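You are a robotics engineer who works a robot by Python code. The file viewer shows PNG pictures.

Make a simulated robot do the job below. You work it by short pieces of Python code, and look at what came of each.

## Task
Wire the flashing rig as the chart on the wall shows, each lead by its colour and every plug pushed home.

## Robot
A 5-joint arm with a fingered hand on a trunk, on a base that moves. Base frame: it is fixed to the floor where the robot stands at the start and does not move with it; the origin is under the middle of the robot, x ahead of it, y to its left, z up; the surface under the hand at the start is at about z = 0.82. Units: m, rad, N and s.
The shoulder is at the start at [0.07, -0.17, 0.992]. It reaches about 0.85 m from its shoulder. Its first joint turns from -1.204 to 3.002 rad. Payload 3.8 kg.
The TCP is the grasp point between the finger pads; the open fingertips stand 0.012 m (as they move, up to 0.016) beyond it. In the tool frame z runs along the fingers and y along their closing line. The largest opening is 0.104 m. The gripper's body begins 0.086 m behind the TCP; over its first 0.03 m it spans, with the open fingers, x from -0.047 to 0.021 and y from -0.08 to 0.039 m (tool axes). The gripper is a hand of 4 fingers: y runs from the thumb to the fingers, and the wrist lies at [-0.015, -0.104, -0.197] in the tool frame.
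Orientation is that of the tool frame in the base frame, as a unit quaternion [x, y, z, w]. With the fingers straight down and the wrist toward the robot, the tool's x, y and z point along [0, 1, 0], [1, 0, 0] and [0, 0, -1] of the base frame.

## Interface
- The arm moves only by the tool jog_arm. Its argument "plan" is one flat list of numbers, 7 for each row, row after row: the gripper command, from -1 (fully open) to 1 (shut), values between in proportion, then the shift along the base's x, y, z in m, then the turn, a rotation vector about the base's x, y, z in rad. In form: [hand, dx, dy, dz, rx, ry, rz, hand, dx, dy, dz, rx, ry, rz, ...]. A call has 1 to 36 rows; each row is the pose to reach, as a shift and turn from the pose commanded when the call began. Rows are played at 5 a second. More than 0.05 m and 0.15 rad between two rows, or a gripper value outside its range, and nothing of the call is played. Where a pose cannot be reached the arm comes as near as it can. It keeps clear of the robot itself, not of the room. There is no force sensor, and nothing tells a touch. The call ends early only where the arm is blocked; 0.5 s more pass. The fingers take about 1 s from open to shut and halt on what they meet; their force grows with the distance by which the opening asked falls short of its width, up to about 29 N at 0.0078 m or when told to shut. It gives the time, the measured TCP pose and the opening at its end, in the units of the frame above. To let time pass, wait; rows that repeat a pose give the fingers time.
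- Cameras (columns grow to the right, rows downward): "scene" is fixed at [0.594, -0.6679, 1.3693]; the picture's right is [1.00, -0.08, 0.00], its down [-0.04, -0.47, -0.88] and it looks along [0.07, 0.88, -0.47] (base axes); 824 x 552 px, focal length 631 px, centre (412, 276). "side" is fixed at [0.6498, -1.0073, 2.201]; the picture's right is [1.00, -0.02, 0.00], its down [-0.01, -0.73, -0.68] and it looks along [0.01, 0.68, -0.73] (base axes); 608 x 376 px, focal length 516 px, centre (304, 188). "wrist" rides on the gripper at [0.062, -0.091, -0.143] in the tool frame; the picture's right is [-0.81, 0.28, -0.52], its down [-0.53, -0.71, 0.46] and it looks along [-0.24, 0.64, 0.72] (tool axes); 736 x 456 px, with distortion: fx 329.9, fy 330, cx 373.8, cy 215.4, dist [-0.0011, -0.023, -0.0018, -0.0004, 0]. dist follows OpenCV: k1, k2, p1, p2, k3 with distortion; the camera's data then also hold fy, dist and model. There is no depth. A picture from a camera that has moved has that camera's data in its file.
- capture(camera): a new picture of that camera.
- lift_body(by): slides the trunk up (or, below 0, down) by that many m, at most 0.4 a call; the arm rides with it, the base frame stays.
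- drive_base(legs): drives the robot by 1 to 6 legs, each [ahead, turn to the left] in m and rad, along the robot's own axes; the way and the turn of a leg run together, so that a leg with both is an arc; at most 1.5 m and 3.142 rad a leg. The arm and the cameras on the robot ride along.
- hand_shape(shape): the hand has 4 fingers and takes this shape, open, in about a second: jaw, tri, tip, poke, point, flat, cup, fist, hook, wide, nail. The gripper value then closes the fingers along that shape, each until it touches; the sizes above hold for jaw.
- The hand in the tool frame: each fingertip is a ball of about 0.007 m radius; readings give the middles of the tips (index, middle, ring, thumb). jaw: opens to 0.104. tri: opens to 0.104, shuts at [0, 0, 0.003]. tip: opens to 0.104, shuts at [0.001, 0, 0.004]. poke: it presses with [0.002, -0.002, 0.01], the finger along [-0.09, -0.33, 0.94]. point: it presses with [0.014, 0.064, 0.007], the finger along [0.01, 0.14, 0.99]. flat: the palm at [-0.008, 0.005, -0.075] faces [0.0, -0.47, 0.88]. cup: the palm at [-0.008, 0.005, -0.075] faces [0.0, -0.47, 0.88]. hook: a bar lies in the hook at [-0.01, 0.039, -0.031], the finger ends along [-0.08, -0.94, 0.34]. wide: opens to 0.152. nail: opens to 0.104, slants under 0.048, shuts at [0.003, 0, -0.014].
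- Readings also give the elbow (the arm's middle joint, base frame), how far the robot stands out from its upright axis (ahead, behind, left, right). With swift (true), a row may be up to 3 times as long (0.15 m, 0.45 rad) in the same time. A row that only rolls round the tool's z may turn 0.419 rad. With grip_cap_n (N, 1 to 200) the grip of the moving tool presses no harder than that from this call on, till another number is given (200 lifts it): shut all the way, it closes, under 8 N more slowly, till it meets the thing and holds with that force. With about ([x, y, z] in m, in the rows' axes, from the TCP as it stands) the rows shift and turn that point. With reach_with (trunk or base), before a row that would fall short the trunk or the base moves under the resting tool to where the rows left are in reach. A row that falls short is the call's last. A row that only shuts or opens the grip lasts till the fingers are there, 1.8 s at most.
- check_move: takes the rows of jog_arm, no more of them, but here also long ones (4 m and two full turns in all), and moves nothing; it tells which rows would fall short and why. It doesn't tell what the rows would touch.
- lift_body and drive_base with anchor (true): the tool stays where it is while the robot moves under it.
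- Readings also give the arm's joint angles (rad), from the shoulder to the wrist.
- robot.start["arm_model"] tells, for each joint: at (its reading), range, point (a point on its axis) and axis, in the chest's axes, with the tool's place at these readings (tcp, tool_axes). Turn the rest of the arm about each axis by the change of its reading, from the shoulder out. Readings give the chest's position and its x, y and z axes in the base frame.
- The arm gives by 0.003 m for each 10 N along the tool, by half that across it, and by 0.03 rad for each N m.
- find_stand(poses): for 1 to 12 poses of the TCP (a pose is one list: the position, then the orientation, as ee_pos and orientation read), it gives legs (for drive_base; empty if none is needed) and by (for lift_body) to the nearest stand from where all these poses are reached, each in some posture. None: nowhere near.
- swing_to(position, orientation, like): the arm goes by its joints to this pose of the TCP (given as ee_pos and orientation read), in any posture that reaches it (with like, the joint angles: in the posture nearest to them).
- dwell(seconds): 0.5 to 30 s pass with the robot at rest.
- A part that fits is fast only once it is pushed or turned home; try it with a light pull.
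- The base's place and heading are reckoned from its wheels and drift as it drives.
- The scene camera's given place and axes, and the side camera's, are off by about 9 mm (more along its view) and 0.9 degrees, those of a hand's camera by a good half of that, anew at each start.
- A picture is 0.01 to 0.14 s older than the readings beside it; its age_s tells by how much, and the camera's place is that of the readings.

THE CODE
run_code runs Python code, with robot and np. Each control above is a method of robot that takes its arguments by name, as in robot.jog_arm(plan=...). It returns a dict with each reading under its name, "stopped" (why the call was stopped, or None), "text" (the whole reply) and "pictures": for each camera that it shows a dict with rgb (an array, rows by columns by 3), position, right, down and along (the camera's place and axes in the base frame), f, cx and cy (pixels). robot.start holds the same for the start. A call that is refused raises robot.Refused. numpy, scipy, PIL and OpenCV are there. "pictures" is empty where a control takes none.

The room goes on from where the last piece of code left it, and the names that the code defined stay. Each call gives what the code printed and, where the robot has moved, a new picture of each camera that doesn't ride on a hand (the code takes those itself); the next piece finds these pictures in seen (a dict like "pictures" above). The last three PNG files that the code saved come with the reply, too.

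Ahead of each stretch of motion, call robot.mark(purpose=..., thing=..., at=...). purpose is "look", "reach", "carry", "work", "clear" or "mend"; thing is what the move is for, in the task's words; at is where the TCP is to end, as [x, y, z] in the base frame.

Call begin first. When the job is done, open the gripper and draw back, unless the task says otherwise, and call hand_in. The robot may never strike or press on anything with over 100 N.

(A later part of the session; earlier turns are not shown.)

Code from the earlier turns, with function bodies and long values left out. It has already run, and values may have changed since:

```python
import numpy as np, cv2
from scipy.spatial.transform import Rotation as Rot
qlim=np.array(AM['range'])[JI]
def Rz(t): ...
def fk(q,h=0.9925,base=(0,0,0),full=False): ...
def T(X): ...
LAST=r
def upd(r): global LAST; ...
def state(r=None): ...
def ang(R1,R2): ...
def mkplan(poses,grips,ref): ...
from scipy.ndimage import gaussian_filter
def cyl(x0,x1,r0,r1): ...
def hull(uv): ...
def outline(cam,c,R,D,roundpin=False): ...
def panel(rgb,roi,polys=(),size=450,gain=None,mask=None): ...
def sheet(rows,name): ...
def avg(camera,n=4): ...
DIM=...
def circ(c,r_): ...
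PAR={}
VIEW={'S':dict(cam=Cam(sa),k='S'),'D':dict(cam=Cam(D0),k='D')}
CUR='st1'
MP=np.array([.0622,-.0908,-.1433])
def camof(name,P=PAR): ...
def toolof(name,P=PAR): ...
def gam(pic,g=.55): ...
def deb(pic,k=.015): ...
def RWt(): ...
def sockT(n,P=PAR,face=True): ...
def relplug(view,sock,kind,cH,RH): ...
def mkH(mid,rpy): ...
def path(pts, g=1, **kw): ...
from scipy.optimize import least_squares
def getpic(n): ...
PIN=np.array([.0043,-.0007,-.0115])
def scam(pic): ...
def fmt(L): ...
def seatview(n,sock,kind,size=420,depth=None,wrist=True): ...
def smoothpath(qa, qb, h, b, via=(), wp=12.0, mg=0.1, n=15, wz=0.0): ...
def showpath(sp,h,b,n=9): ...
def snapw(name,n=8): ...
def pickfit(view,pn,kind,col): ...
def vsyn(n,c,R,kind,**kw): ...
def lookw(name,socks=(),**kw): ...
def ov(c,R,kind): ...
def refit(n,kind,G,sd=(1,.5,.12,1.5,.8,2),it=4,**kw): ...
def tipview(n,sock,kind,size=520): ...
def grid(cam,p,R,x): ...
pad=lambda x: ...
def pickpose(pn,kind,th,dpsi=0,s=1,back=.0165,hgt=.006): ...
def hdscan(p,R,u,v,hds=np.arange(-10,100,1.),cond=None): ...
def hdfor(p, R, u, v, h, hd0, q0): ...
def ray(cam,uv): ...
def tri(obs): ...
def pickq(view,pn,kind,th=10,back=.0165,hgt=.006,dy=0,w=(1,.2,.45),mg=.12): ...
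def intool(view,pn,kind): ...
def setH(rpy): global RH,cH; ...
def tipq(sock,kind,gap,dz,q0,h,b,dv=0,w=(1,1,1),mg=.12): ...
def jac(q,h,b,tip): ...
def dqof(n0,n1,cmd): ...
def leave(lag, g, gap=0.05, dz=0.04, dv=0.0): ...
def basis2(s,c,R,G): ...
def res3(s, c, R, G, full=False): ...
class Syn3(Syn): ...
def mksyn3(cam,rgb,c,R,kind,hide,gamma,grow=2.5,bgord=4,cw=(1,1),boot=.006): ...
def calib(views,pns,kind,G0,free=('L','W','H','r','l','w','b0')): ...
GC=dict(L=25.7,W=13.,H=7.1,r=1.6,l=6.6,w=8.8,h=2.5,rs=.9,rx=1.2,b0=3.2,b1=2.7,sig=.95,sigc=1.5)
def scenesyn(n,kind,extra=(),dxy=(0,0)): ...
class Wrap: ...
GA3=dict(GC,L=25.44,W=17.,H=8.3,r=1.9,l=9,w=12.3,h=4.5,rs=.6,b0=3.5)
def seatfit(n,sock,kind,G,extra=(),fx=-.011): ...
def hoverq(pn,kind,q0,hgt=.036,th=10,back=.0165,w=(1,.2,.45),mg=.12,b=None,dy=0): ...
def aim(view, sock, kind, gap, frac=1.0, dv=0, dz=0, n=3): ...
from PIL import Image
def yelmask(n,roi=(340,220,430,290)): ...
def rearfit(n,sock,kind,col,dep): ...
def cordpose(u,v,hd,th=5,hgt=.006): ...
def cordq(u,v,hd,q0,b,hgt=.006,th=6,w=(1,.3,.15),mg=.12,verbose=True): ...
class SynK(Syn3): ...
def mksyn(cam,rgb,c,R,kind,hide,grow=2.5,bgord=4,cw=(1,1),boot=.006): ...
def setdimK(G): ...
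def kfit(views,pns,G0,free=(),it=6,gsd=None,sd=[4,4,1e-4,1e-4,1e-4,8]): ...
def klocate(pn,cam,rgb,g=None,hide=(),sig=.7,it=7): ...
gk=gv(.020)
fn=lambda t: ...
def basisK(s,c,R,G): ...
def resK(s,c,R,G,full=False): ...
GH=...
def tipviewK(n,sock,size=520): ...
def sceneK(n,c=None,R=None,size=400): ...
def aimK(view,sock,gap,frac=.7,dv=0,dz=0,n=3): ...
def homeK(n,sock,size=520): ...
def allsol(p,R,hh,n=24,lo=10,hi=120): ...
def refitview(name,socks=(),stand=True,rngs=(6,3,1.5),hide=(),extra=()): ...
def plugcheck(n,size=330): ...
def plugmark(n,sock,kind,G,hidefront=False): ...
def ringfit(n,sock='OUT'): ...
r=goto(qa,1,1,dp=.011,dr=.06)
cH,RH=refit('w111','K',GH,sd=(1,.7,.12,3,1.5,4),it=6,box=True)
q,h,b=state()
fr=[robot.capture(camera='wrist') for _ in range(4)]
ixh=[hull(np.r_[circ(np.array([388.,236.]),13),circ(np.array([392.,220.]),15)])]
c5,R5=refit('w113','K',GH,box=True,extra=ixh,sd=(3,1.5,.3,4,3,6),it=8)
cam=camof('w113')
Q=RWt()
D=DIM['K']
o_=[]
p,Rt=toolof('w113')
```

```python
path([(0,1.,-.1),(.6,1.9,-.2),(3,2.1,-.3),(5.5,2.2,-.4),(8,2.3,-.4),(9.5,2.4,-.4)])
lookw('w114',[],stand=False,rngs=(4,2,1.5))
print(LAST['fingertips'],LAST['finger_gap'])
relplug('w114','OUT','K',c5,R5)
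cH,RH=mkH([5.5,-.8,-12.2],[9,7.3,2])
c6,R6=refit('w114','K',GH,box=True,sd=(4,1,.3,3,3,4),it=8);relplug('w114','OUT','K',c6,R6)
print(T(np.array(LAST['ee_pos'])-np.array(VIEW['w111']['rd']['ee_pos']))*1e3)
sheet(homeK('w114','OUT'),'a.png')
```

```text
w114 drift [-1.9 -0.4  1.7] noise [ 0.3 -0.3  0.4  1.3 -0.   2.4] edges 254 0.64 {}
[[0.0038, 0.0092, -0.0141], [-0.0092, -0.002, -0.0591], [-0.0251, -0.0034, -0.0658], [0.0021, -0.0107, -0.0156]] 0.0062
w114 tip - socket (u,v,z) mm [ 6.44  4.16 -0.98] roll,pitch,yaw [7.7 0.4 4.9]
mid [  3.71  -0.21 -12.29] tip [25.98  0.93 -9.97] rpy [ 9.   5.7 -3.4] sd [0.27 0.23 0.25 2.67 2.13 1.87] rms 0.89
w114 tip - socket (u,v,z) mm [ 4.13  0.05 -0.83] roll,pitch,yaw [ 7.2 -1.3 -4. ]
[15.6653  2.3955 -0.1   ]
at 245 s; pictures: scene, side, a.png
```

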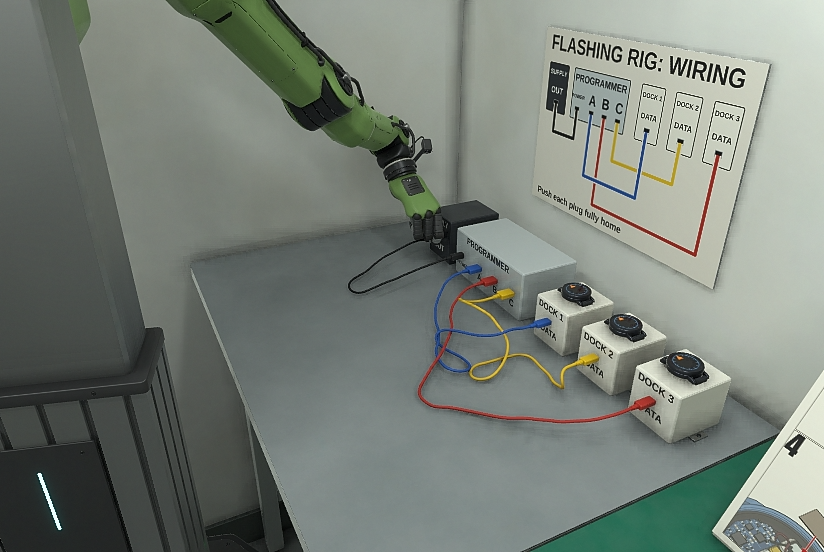

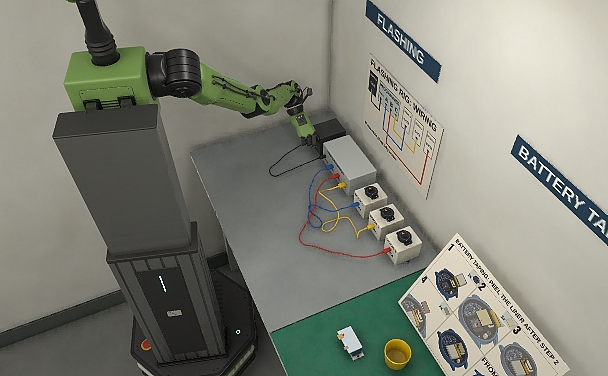

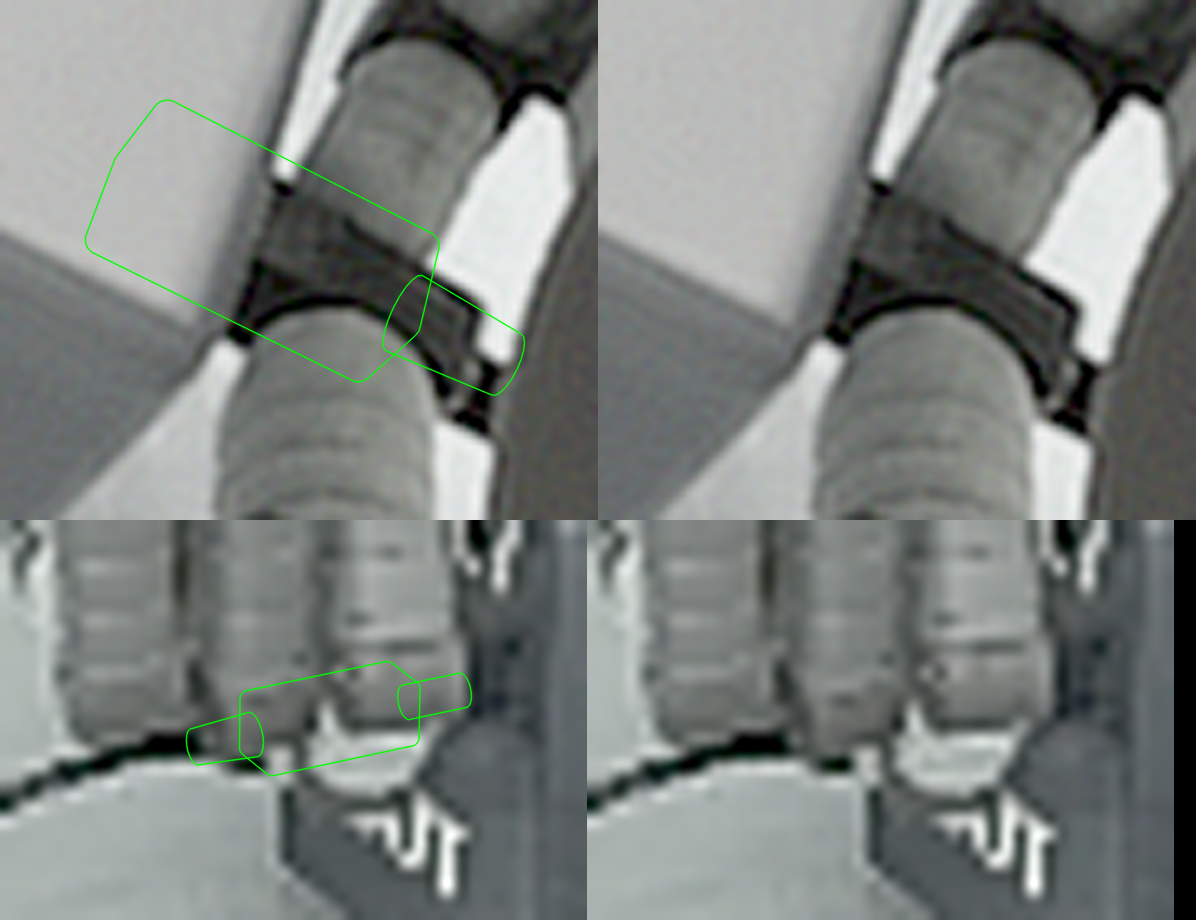

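```python
cH,RH=c6,R6
path([(0,-.8,.2),(0,-1.5,.4),(1.3,-1.6,.4),(2.6,-1.6,.4)])
lookw('w115',[],stand=False,rngs=(4,2,1.5))
print(LAST['fingertips'],LAST['finger_gap'])
relplug('w115','OUT','K',c6,R6)
cH,RH=mkH([3.7,-.5,-12.2],[9,6.5,0])
c7,R7=refit('w115','K',GH,box=True,sd=(4,1,.3,3,3,4),it=8);relplug('w115','OUT','K',c7,R7)
print(T(np.array(LAST['ee_pos'])-np.array(VIEW['w111']['rd']['ee_pos']))*1e3)
sheet(homeK('w115','OUT'),'a.png')
```

```text
w115 drift [-1.9 -0.4  1.7] noise [-0.1 -0.1  0.2  2.6  0.1  1.8] edges 242 0.55 {}
[[0.0038, 0.0092, -0.0141], [-0.0092, -0.002, -0.0591], [-0.0251, -0.0034, -0.0658], [0.0024, -0.0113, -0.0167]] 0.0058
w115 tip - socket (u,v,z) mm [ 8.03 -1.24 -0.79] roll,pitch,yaw [ 7.3 -1.4 -4. ]
mid [  3.6    0.2  -12.25] tip [25.9   0.55 -9.94] rpy [ 9.1  5.8 -1.4] sd [0.24 0.25 0.23 2.8  2.15 1.93] rms 0.61
w115 tip - socket (u,v,z) mm [ 7.96 -0.86 -0.84] roll,pitch,yaw [ 7.2 -1.2 -2. ]
[20.1262  0.6206  0.    ]
at 246 s; pictures: scene, side, a.png
```

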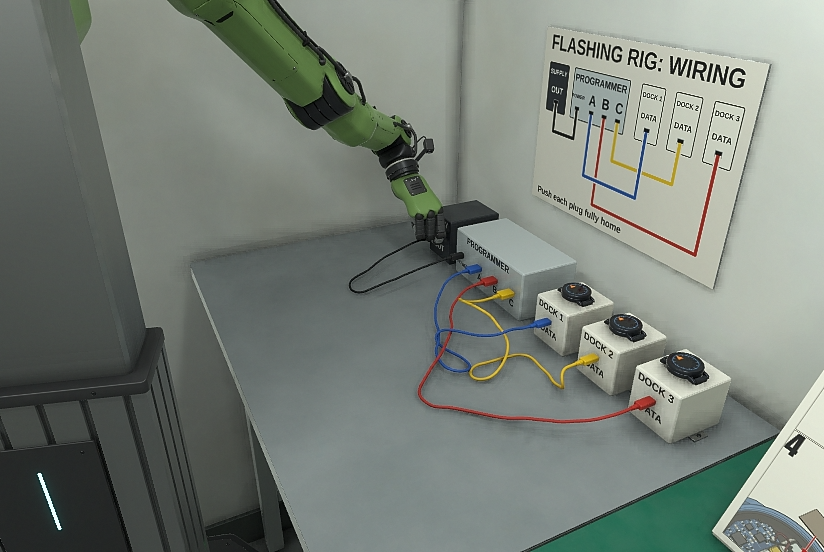

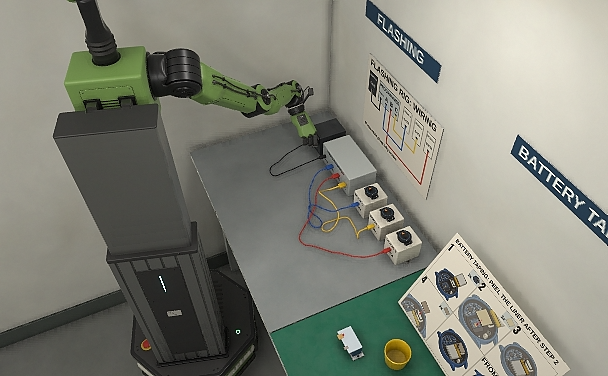

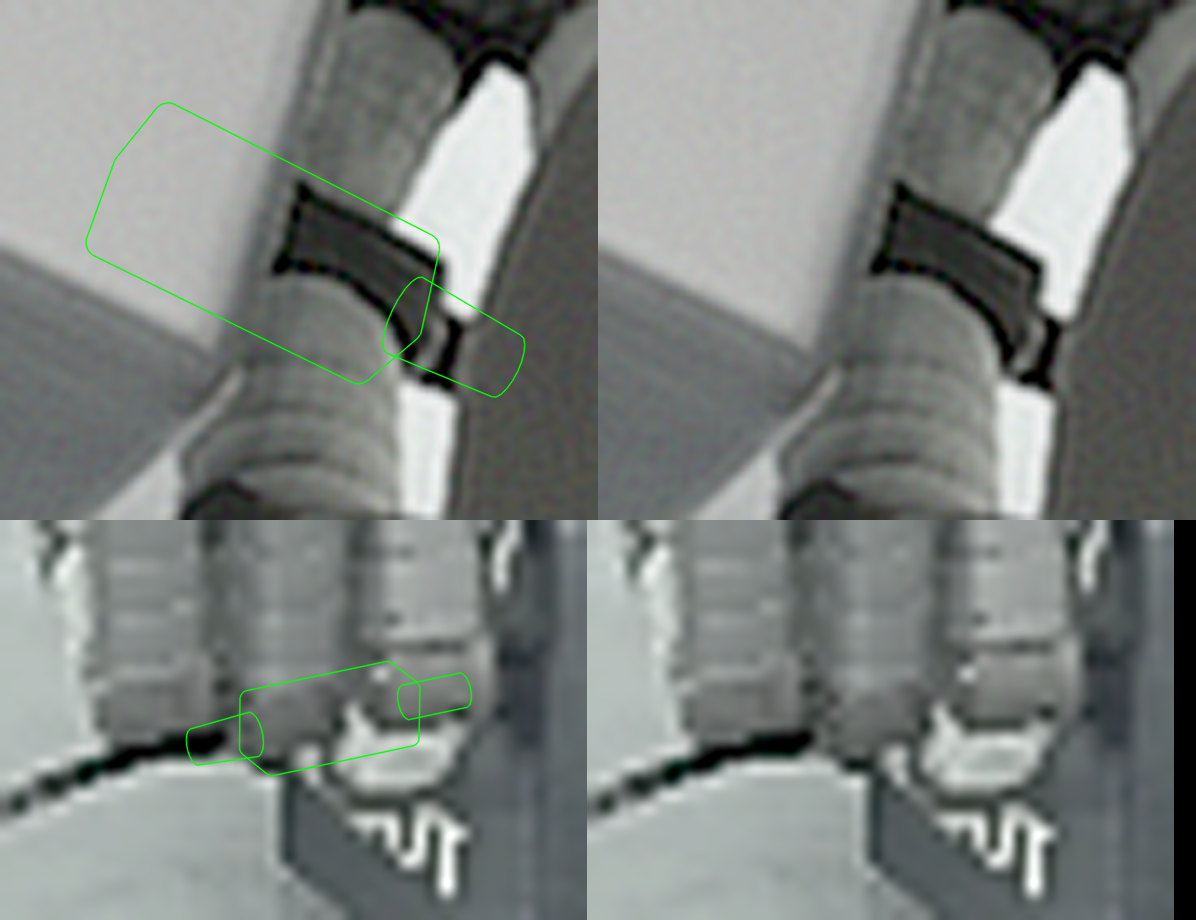

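```python
cH,RH=c7,R7
path([(1.2,-.3,.3),(2.4,-.5,.4),(3.4,-.5,.4)])
lookw('w116',[],stand=False,rngs=(4,2,1.5))
print(LAST['fingertips'],LAST['finger_gap'])
relplug('w116','OUT','K',c7,R7)
c8,R8=refit('w116','K',GH,box=True,sd=(4,1,.3,3,3,4),it=8);relplug('w116','OUT','K',c8,R8)
print(T(np.array(LAST['ee_pos'])-np.array(VIEW['w111']['rd']['ee_pos']))*1e3)
a,b_=homeK('w116','OUT');sheet([[homeK('w115','OUT')[0][0]]+a,b_],'a.png')
```

```text
w116 drift [-1.9 -0.4  1.7] noise [-0.1 -0.7  0.7  2.4 -0.5  1.2] edges 238 0.49 {}
[[0.0038, 0.0092, -0.0141], [-0.0092, -0.002, -0.0591], [-0.0251, -0.0034, -0.0658], [0.0009, -0.0114, -0.0165]] 0.0058
w116 tip - socket (u,v,z) mm [ 9.12 -1.41 -0.84] roll,pitch,yaw [ 7.4 -1.2 -1.9]
mid [  2.91   0.34 -12.2 ] tip [25.2   0.48 -9.7 ] rpy [ 9.   6.4 -0.9] sd [0.54 0.29 0.27 2.96 2.39 2.61] rms 0.9
w116 tip - socket (u,v,z) mm [ 8.45 -1.33 -1.17] roll,pitch,yaw [ 7.4 -0.7 -1.4]
[20.6257  0.5183 -1.1   ]
at 247 s; pictures: scene, side, a.png
```

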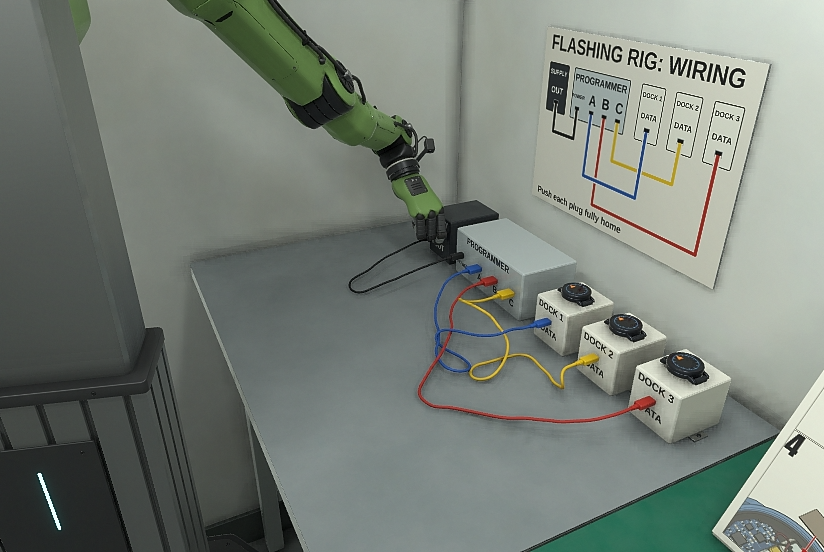

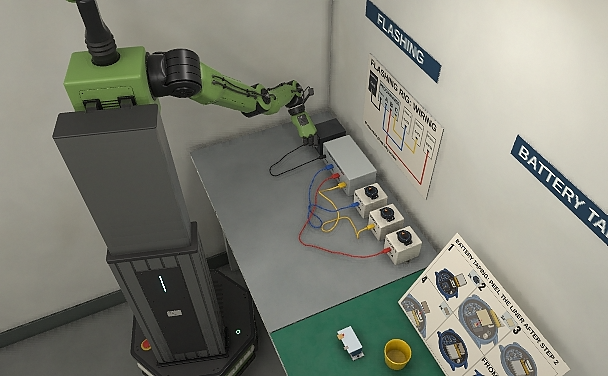

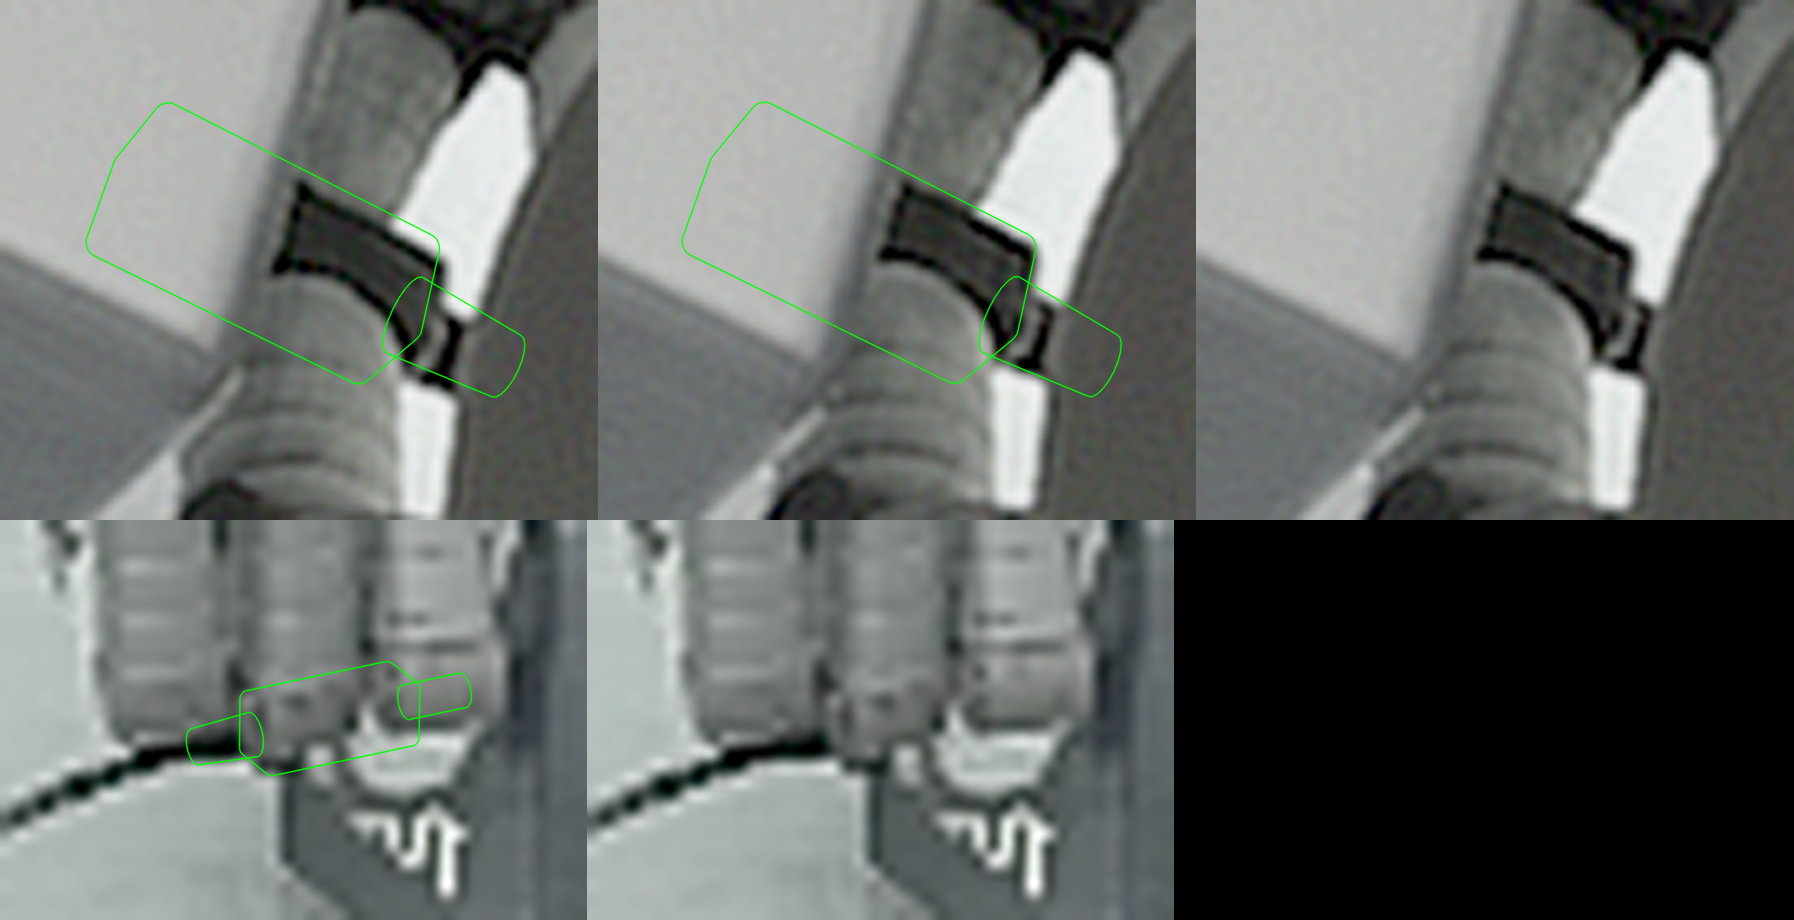

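```python
q,h,b=state();p,R=fk(q,h,b);Q=Rz(-PAR[CUR][2])@RWt();X=p+R@PIN;ps=[];qn=q;lag=6.5
rows=[(-lag/2,0,0),(-lag,0,0),(-lag,0,0),(-lag-1,0,6),(-lag-7,0,18),(-30,-2,30),(-48,-8,40),(-62,-14,45),(-68,-17,47)]
for r_ in rows:
    def f(q_):
        pp,RR=fk(q_,h,b);return np.r_[(pp+RR@PIN-X-Q@np.array(r_)*1e-3)*300,Q.T@Rot.from_matrix(RR@R.T).as_rotvec()*[1.5,1,1],5*np.maximum(0,.12-np.minimum(q_-qlim[:,0],qlim[:,1]-q_))]
    if not ps or r_!=last: qn=least_squares(f,qn,xtol=1e-12,ftol=1e-13).x
    last=r_;pp,RR,P,A=fk(qn,h,b,True);ps.append((pp,RR));print(r_,qn.round(2),np.degrees(Q.T@Rot.from_matrix(RR@R.T).as_rotvec()).round(1),'wrist',T(P[3]).round(3),'cam',T(pp+RR@MP).round(3))
plan=mkplan(ps,[1,1]+[gk]*(len(ps)-2),(p,R));c=robot.check_move(plan=plan)['text'];print(c[:30]);assert c.startswith('every')
assert max(T(x[0]+x[1]@np.array([-.015,-.104,-.197]))[1] for x in ps)<.278
robot.mark(purpose='clear',thing='black plug for OUT',at=[float(x) for x in ps[-1][0]])
r=upd(robot.jog_arm(plan=plan));print('stopped',r['stopped'],r['finger_gap'])
lookw('w117',[],stand=False,rngs=(4,2,1.5))
sheet(homeK('w117','OUT'),'a.png')
Image.fromarray(np.uint8(np.clip(gam(w117,.8),0,255))).resize((1472,912),Image.LANCZOS).save('b.png')
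```

```text
(-3.25, 0, 0) [ 0.48  0.56  0.57 -1.63  2.5 ] [-0.3 -0.1 -0. ] wrist [0.784 0.256 1.041] cam [0.867 0.239 0.997]
(-6.5, 0, 0) [ 0.47  0.56  0.59 -1.65  2.51] [-0.6 -0.3  0. ] wrist [0.781 0.257 1.04 ] cam [0.864 0.239 0.997]
(-6.5, 0, 0) [ 0.47  0.56  0.59 -1.65  2.51] [-0.6 -0.3  0. ] wrist [0.781 0.257 1.04 ] cam [0.864 0.239 0.997]
(-7.5, 0, 6) [ 0.45  0.56  0.65 -1.69  2.51] [-1.2 -0.6  0.1] wrist [0.778 0.258 1.045] cam [0.862 0.241 1.002]
(-13.5, 0, 18) [ 0.39  0.56  0.78 -1.78  2.53] [-2.2 -1.7  0.6] wrist [0.768 0.261 1.054] cam [0.852 0.244 1.013]
(-30, -2, 30) [ 0.3   0.56  0.98 -1.88  2.57] [-3.2 -3.4  1.5] wrist [0.744 0.261 1.062] cam [0.83  0.244 1.025]
(-48, -8, 40) [ 0.09  0.57  1.32 -1.9   2.65] [  0.9 -10.    7.7] wrist [0.695 0.236 1.072] cam [0.786 0.231 1.044]
(-62, -14, 45) [-0.01  0.58  1.46 -1.9   2.68] [  2.9 -12.2  10.2] wrist [0.67  0.22  1.077] cam [0.762 0.221 1.052]
(-68, -17, 47) [-0.04  0.58  1.52 -1.9   2.7 ] [  3.6 -13.   11.2] wrist [0.661 0.214 1.079] cam [0.753 0.216 1.055]
every row is in reach
fingerti
Traceback (most recent call last):
  File "code242", line 11, in <module>
    r=upd(robot.jog_arm(plan=plan));print('stopped',r['stopped'],r['finger_gap'])
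          ~~~~~~~~~~~~~^^^^^^^^^^^
Refused: row 7 steps farther than a row can; nothing moved
at 247 s; pictures: scene, side
```

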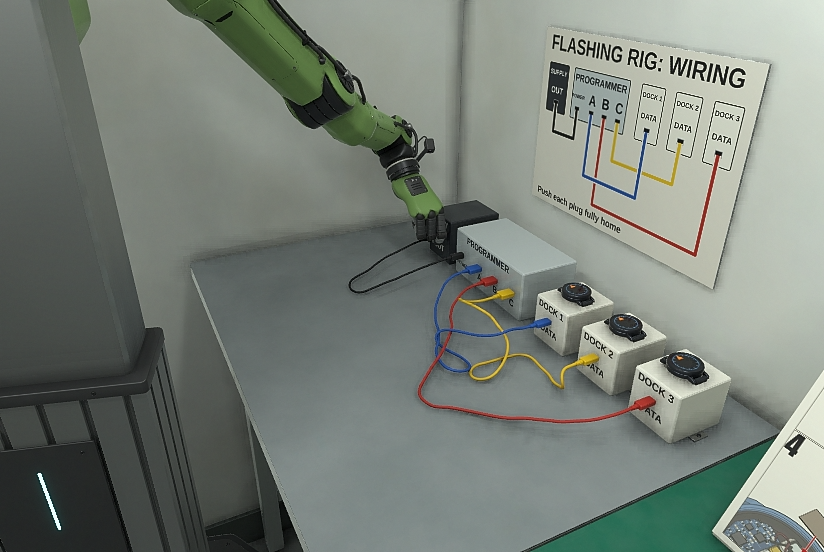

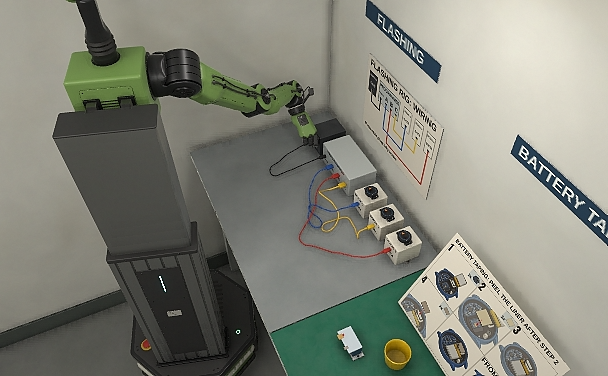

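```python
q,h,b=state();p,R=fk(q,h,b);X=p+R@PIN;ps=[];qn=q
rows=[(-lag/2,0,0),(-lag,0,0),(-lag,0,0),(-lag-1,0,6),(-lag-6,0,18),(-24,-1,30),(-37,-4,41),(-51,-8,51),(-66,-13,60),(-81,-19,67),(-94,-24,72),(-103,-28,75),(-107,-30,76)]
gs=[1,1,gk,gk,gk,gk,gk-.15,gk-.4,gk-.7,gk-1.,-.75,-1,-1]
for r_ in rows:
    qprev=qn
    def f(q_):
        pp,RR=fk(q_,h,b);return np.r_[(pp+RR@PIN-X-Q@np.array(r_)*1e-3)*300,Q.T@Rot.from_matrix(RR@R.T).as_rotvec()*[1.5,1,1],2*np.maximum(0,.16-np.minimum(q_-qlim[:,0],qlim[:,1]-q_))]
    if not ps or r_!=last: qn=least_squares(f,qn,xtol=1e-12,ftol=1e-13).x
    last=r_;pp,RR,P,A=fk(qn,h,b,True);st=ang(RR,ps[-1][1]) if ps else 0;ps.append((pp,RR));print(r_,qn.round(2),'step',round(st,3),np.degrees(Q.T@Rot.from_matrix(RR@R.T).as_rotvec()).round(1),'wrist',T(P[3]).round(3),'cam',T(pp+RR@MP).round(3));assert st<.14
plan=mkplan(ps,gs,(p,R));c=robot.check_move(plan=plan)['text'];print(c[:30],gk);assert c.startswith('every')
robot.mark(purpose='clear',thing='black plug for OUT',at=[float(x) for x in ps[-1][0]])
r=upd(robot.jog_arm(plan=plan));print('stopped',r['stopped'],r['finger_gap'])
lookw('w117',[],stand=False,rngs=(6,3,2,1.5))
sheet(homeK('w117','OUT'),'a.png')
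Image.fromarray(np.uint8(np.clip(w117['rgb'],0,255))).resize((1472,912),Image.LANCZOS).save('b.png')
```

```text
(-3.25, 0, 0) [ 0.48  0.56  0.57 -1.63  2.5 ] step 0 [-0.3 -0.1 -0. ] wrist [0.784 0.256 1.041] cam [0.867 0.239 0.997]
(-6.5, 0, 0) [ 0.47  0.56  0.59 -1.65  2.51] step 0.006 [-0.6 -0.3  0. ] wrist [0.781 0.257 1.04 ] cam [0.864 0.239 0.997]
(-6.5, 0, 0) [ 0.47  0.56  0.59 -1.65  2.51] step 0.0 [-0.6 -0.3  0. ] wrist [0.781 0.257 1.04 ] cam [0.864 0.239 0.997]
(-7.5, 0, 6) [ 0.45  0.56  0.65 -1.69  2.51] step 0.012 [-1.2 -0.6  0.1] wrist [0.778 0.258 1.045] cam [0.862 0.241 1.002]
(-12.5, 0, 18) [ 0.39  0.56  0.78 -1.77  2.53] step 0.026 [-2.2 -1.6  0.6] wrist [0.769 0.261 1.054] cam [0.853 0.243 1.013]
(-24, -1, 30) [ 0.31  0.56  0.95 -1.86  2.56] step 0.04 [-2.8 -3.5  1.7] wrist [0.75  0.261 1.063] cam [0.836 0.245 1.025]
(-37, -4, 41) [ 0.18  0.57  1.2  -1.91  2.61] step 0.101 [-1.  -7.7  5.3] wrist [0.717 0.249 1.073] cam [0.807 0.239 1.041]
(-51, -8, 51) [ 0.07  0.58  1.38 -1.94  2.65] step 0.083 [  1.  -10.8   8.3] wrist [0.689 0.235 1.082] cam [0.78  0.231 1.055]
(-66, -13, 60) [-0.02  0.59  1.53 -1.95  2.69] step 0.067 [  2.9 -13.   10.8] wrist [0.663 0.22  1.091] cam [0.755 0.222 1.067]
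(-81, -19, 67) [-0.1   0.59  1.65 -1.96  2.72] step 0.051 [  4.5 -14.5  12.7] wrist [0.641 0.206 1.098] cam [0.734 0.212 1.076]
(-94, -24, 72) [-0.15  0.6   1.74 -1.97  2.75] step 0.035 [  5.8 -15.3  14.1] wrist [0.624 0.195 1.103] cam [0.717 0.203 1.082]
(-103, -28, 75) [-0.19  0.6   1.8  -1.97  2.76] step 0.021 [  6.6 -15.7  14.9] wrist [0.613 0.187 1.106] cam [0.706 0.197 1.086]
(-107, -30, 76) [-0.21  0.6   1.82 -1.97  2.77] step 0.008 [  6.9 -15.8  15.2] wrist [0.608 0.184 1.108] cam [0.701 0.194 1.088]
every row is in reach
fingerti 0.6153846153846154
stopped None 0.0972
w117 drift [-1.9 -0.4  1.7] noise [ 0.5 -0.1 -0.3 -0.5 -1.8  1.3] edges 283 0.75 {}
at 254 s; pictures: scene, side, a.png, b.png
```

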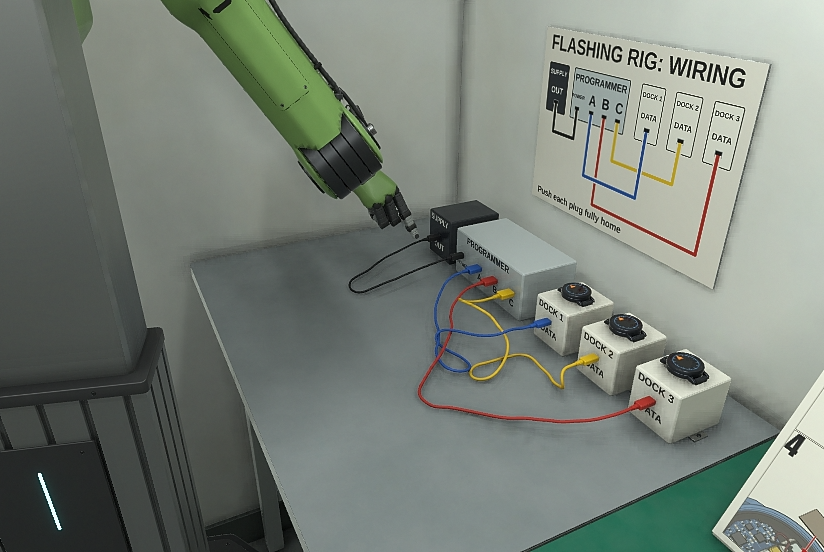

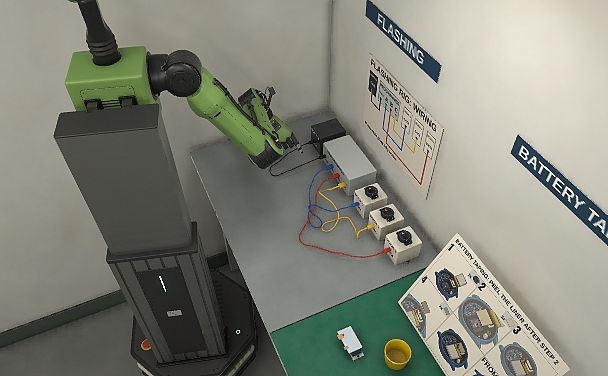

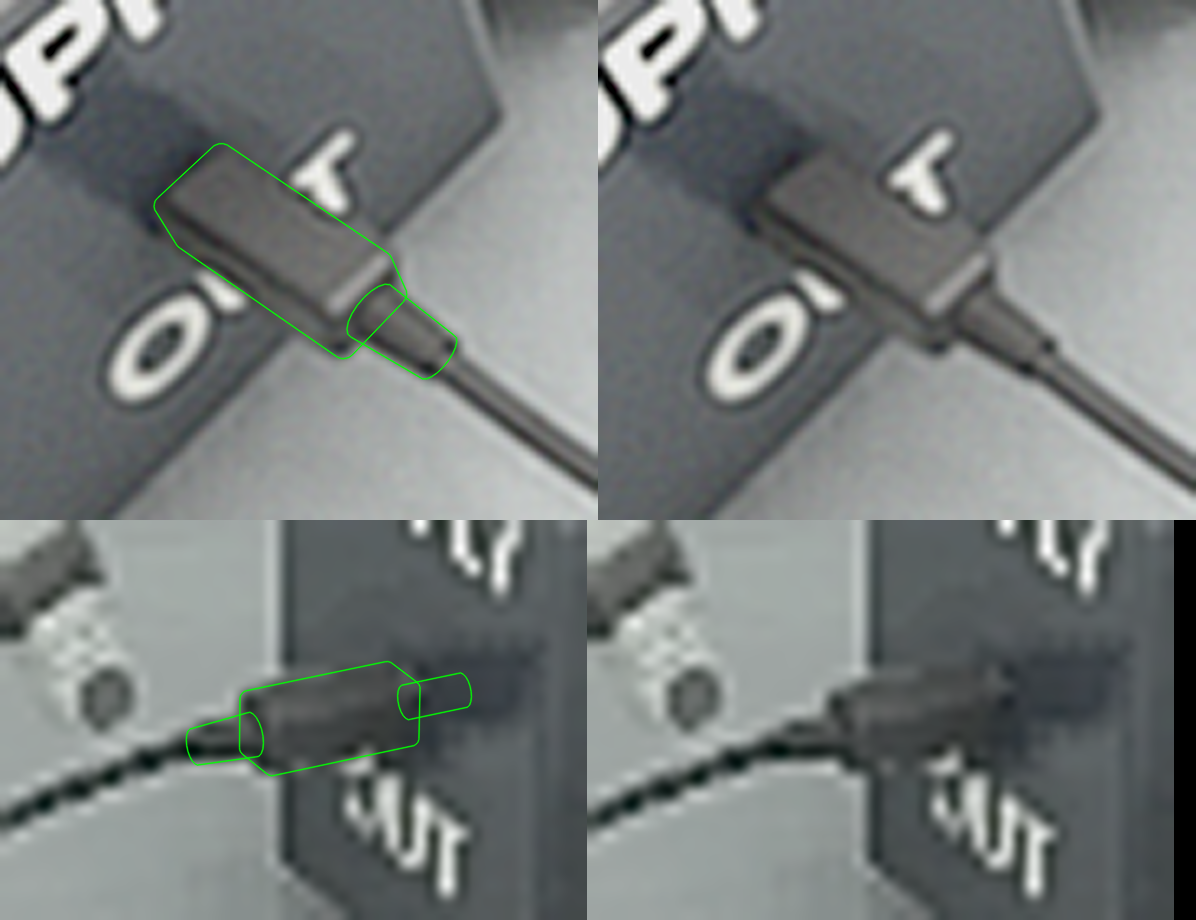

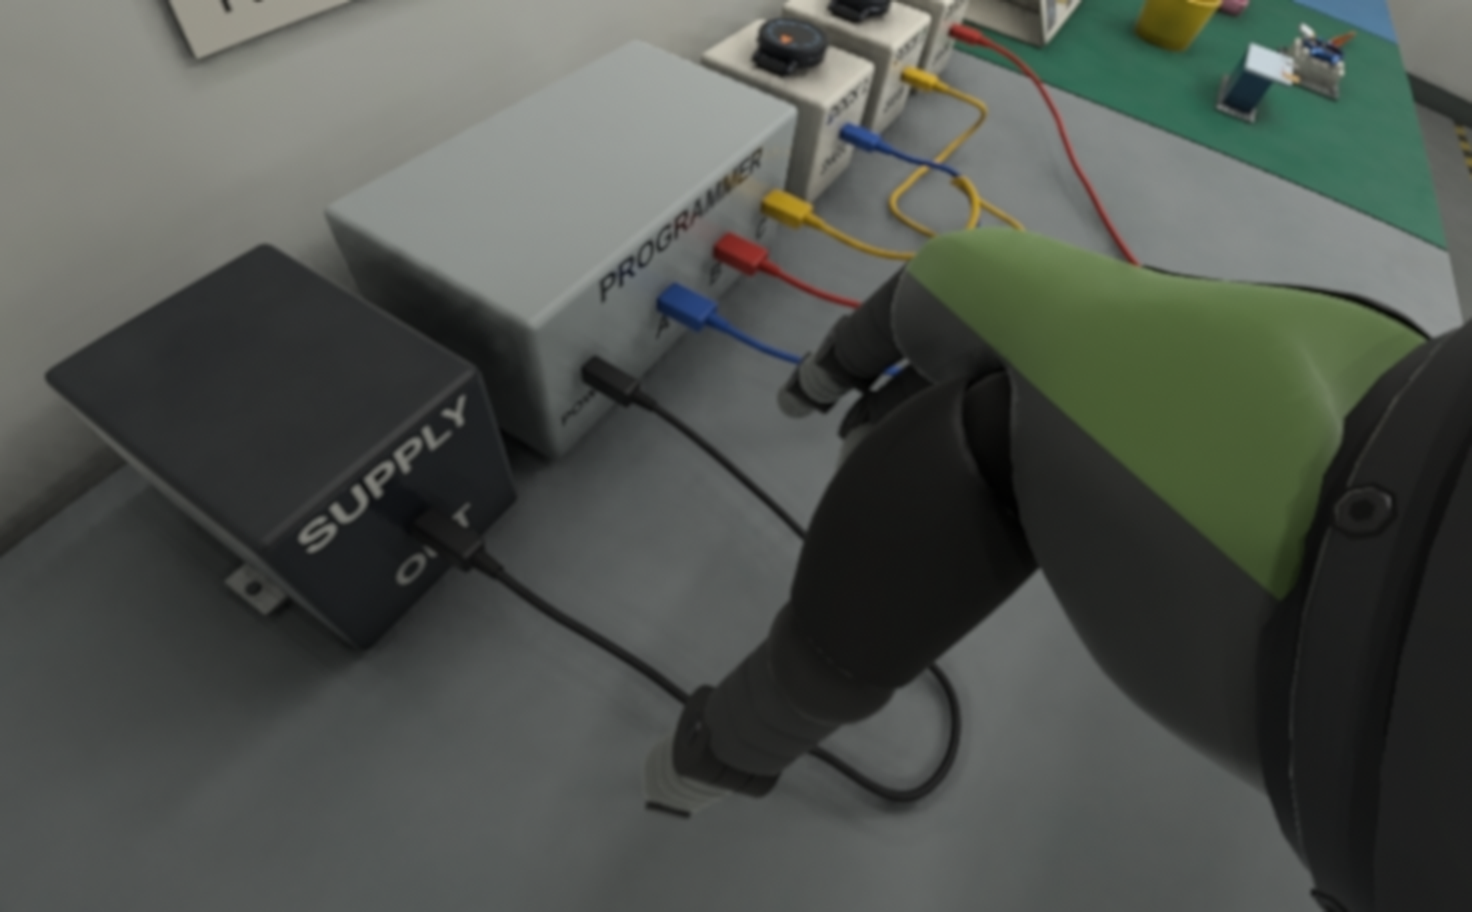

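```python
sF=avg('scene',20);cs=scam(sF);Q=RWt();cam=camof('w117');rowS=[];rowW=[]
PL=(('OUT','K'),('POWER','K'),('A','A'),('B','A'),('C','A'),('d1','C'),('d2','C'),('d3','C'))
imw=deb(w117)['rgb'];imw=(np.clip(imw/190.,0,1)**.75*255).astype(np.uint8)
for s_,k in PL:
    c=Q@(sockT(s_)+[.00055,0,0]);D=DIM[k];bt=c+cyl(-D[0],-D[0]-.0095,.0033,.0027)@Q.T
    for cm,im,row in ((cs,sF['rgb'],rowS),(cam,imw,rowW)):
        uv=cm(c-Q[:,0]*.013)[0];s=.028*cm.K[0,0]/((c-cm.o)@cm.R[:,2]);roi=np.r_[uv-[s,s*.8],uv+[s,s*.8]].round().astype(int);roi[1]=max(roi[1],0)
        row.append(cv2.resize(panel(im,roi,outline(cm,c,Q,D,False)[:1]+[hull(cm(bt))],300),(375,300)))
sheet([rowS[:4],rowS[4:],rowW[:4],rowW[4:]],'a.png')
Image.fromarray(sF['rgb'][15:300,525:780]).resize((1020,1140),Image.LANCZOS).save('b.png')
for n in ('w98','w104','w117'):
    for s_,k,G in (('A','A',GA3),('B','A',GA3),('C','A',GA3),('d1','C',GC)):
        try: seatfit(n,s_,k,G,fx=-.006)
        except Exception as e: print(n,s_,type(e))
print(LAST['ee_pos'],T(np.array(LAST['ee_pos'])))
```

```text
w98 A past flush by mm -0.7 roll,pitch,yaw [ 1.6 -0.   0.7]
w98 B past flush by mm -0.95 roll,pitch,yaw [ 0.7 -2.1  3.2]
w98 C past flush by mm -1.28 roll,pitch,yaw [-0.3 -1.7  3.6]
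w98 d1 past flush by mm -1.77 roll,pitch,yaw [ 1.4 -0.5  3.7]
w104 A past flush by mm -0.74 roll,pitch,yaw [ 1.4 -1.1  2.2]
w104 B past flush by mm -0.97 roll,pitch,yaw [-0.1 -1.5  2.3]
w104 C past flush by mm -1.4 roll,pitch,yaw [-0.7 -2.1  3.7]
w104 d1 past flush by mm -2.18 roll,pitch,yaw [ 0.9 -0.3  2. ]
w117 A past flush by mm -1.1 roll,pitch,yaw [ 1.7 -0.9  1.1]
w117 B past flush by mm -1.23 roll,pitch,yaw [ 0.4 -4.   4.8]
w117 C past flush by mm -2.43 roll,pitch,yaw [-2.  -3.   3.4]
w117 d1 past flush by mm -3.5 roll,pitch,yaw [-1.3 -0.9 -0.5]
[0.6248, 0.3871, 0.9277] [0.7262 0.1136 0.9277]
at 256 s; pictures: a.png, b.png
```

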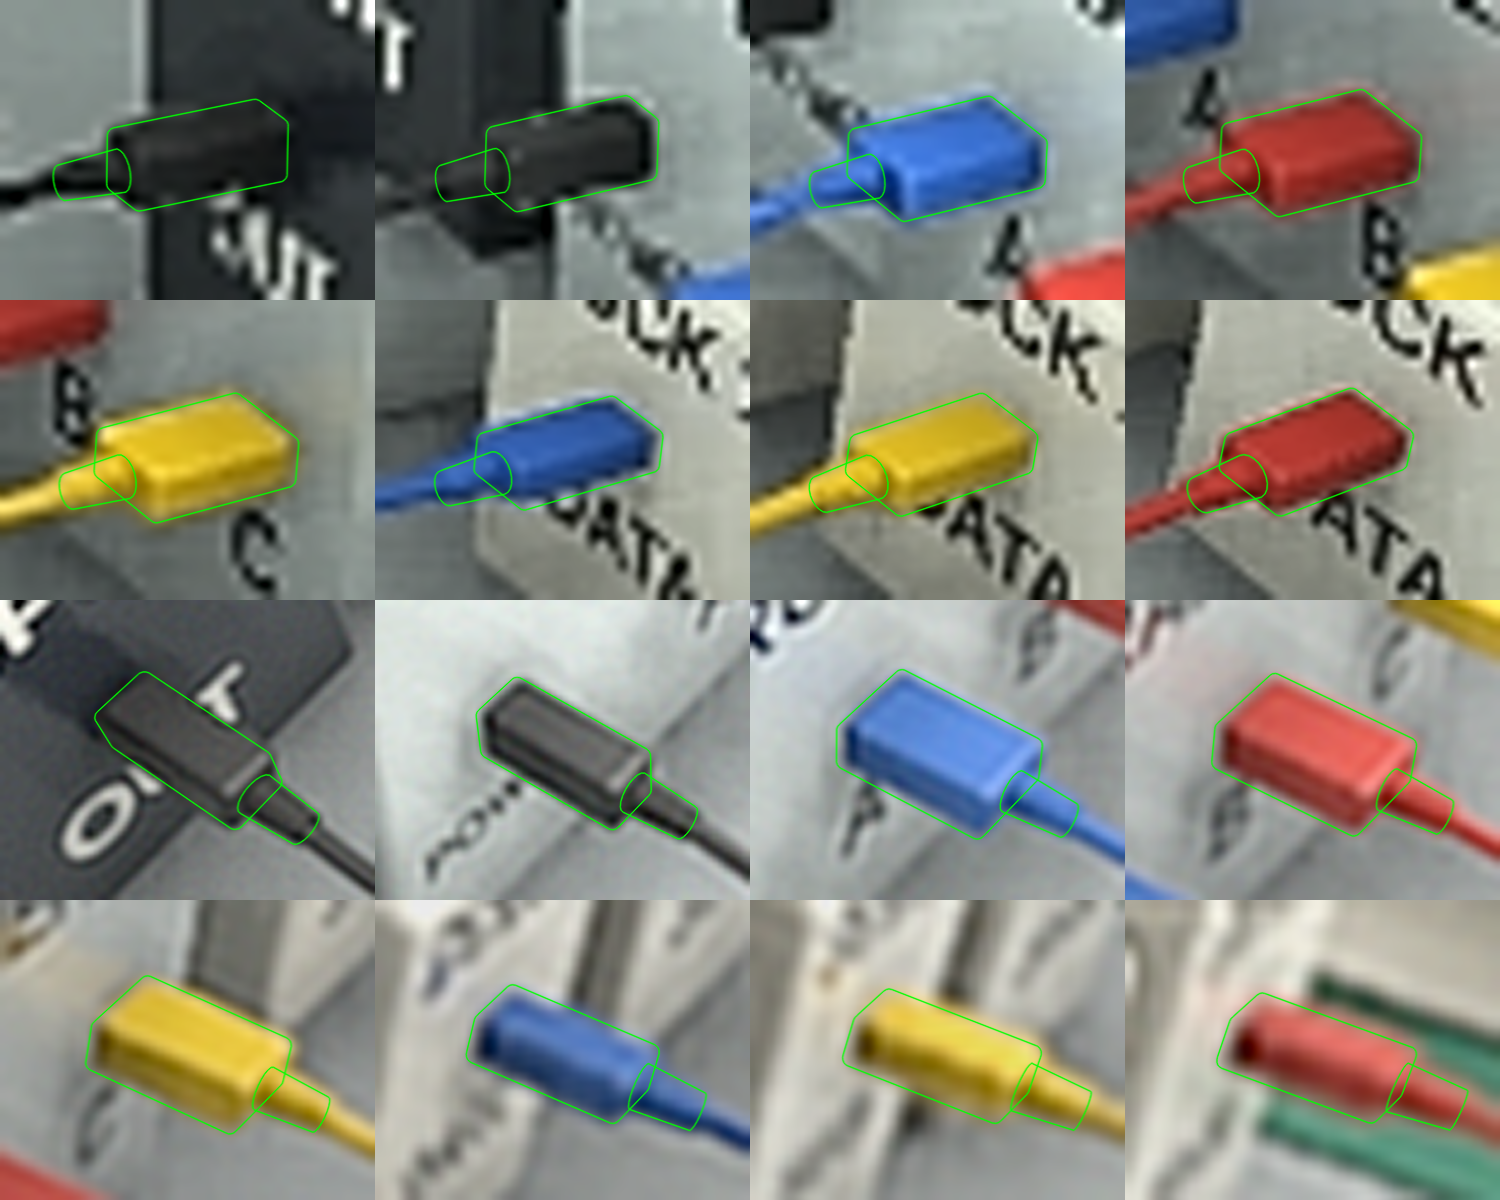

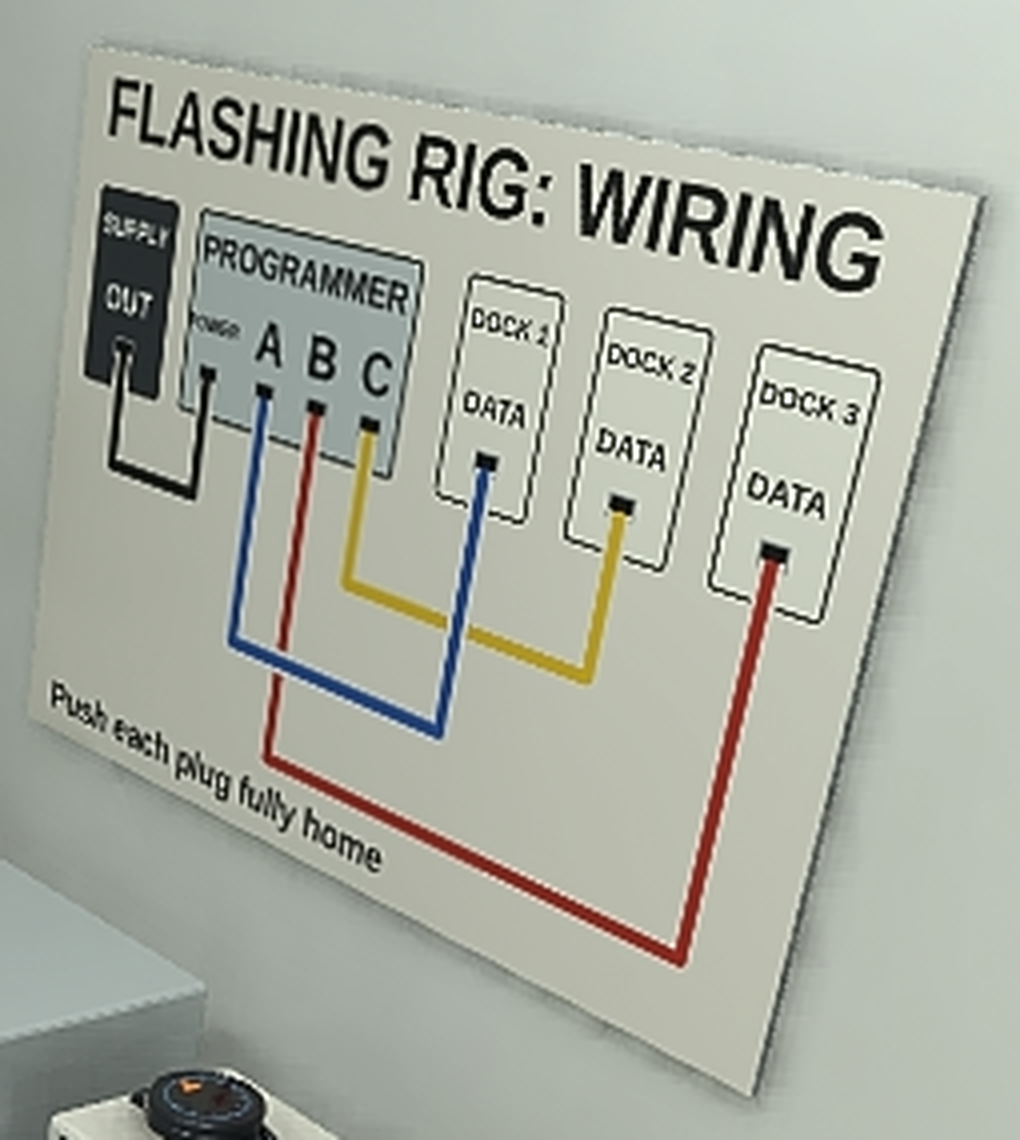

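```python
names=sorted([k for k in globals() if k[0]=='s' and k[1:].isdigit() and isinstance(globals()[k],dict) and 'rgb' in globals()[k]],key=lambda k:int(k[1:]))
from scipy.ndimage import map_coordinates as mc
for s_,k in PL:
    c=Q@(sockT(s_)+[.00055,0,0]);D=DIM[k];ol=outline(cs,c,Q,D,False)[0];m=np.zeros(sF['rgb'].shape[:2],np.uint8);cv2.fillPoly(m,[np.round(ol).astype(np.int32)],1);m=cv2.dilate(m,np.ones((5,5),np.uint8));yy,xx=np.nonzero(m)
    t=cs(c)[0]-cs(c-Q[:,0]*.001)[0];nn=np.array([-t[1],t[0]]);ref=gaussian_filter(sF['rgb'].astype(float),(.6,.6,0));out=[]
    for n in names:
        I=gaussian_filter(globals()[n]['rgb'][yy.min()-6:yy.max()+7,xx.min()-6:xx.max()+7].astype(float),(.6,.6,0))
        def f(x):
            d=t*x[0]+nn*x[1];A=np.stack([mc(I[...,i],[yy-yy.min()+6+d[1],xx-xx.min()+6+d[0]],order=3) for i in range(3)],1).ravel();B=ref[yy,xx].ravel();M=np.c_[A,np.ones(len(A))];return M@np.linalg.lstsq(M,B,rcond=None)[0]-B
        if np.abs(I[yy-yy.min()+6,xx-xx.min()+6]-ref[yy,xx]).mean()>12: continue
        r_=least_squares(f,[0.01,0.01],diff_step=None,jac=lambda x: np.stack([(f(x+e)-f(x-e))/.2 for e in np.eye(2)*.1],1),max_nfev=8);rms=np.sqrt(np.mean(r_.fun**2))
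        if rms<7: out.append((n,round(float(r_.x[0]),2),round(float(rms),1)))
    print(s_,len(out),'deeper than now by mm:',out[:3],'...',out[len(out)//2],'...',out[-2:])
```

```text
OUT 1 deeper than now by mm: [('s117', 0.0, 0.3)] ... ('s117', 0.0, 0.3) ... [('s117', 0.0, 0.3)]
POWER 14 deeper than now by mm: [('s104', 0.0, 2.2), ('s105', -0.08, 2.7), ('s106', -0.07, 2.7)] ... ('s111', -0.05, 2.4) ... [('s116', -0.05, 2.3), ('s117', -0.0, 0.2)]
A 35 deeper than now by mm: [('s78', -0.07, 3.3), ('s79', -0.05, 5.5), ('s80', -0.06, 4.4)] ... ('s98', -0.03, 2.2) ... [('s116', -0.08, 2.9), ('s117', 0.01, 0.2)]
B 44 deeper than now by mm: [('s56', 0.11, 3.6), ('s64', 0.17, 6.1), ('s65', 0.2, 5.8)] ... ('s96', -0.01, 1.7) ... [('s116', -0.04, 2.3), ('s117', -0.0, 0.2)]
C 49 deeper than now by mm: [('s49', 0.14, 6.3), ('s50', 0.05, 4.5), ('s51', 0.27, 6.8)] ... ('s93', -0.03, 1.7) ... [('s116', -0.02, 2.1), ('s117', 0.0, 0.3)]
d1 28 deeper than now by mm: [('s90', -0.0, 1.3), ('s91', -0.0, 1.4), ('s92', 0.0, 1.4)] ... ('s104', 0.0, 0.7) ... [('s116', 0.01, 0.7), ('s117', 0.0, 0.3)]
d2 71 deeper than now by mm: [('s32', 0.04, 1.5), ('s33', 0.04, 1.5), ('s34', 0.04, 1.5)] ... ('s82', 0.02, 3.4) ... [('s116', 0.02, 0.6), ('s117', 0.0, 0.3)]
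d3 49 deeper than now by mm: [('s69', 0.04, 2.3), ('s70', 0.05, 2.1), ('s71', 0.01, 1.9)] ... ('s93', 0.0, 0.8) ... [('s116', 0.0, 0.5), ('s117', -0.0, 0.3)]
at 256 s; pictures: none, as the robot has not moved
```

Request:
hand_in()

```text
Handed in.
```

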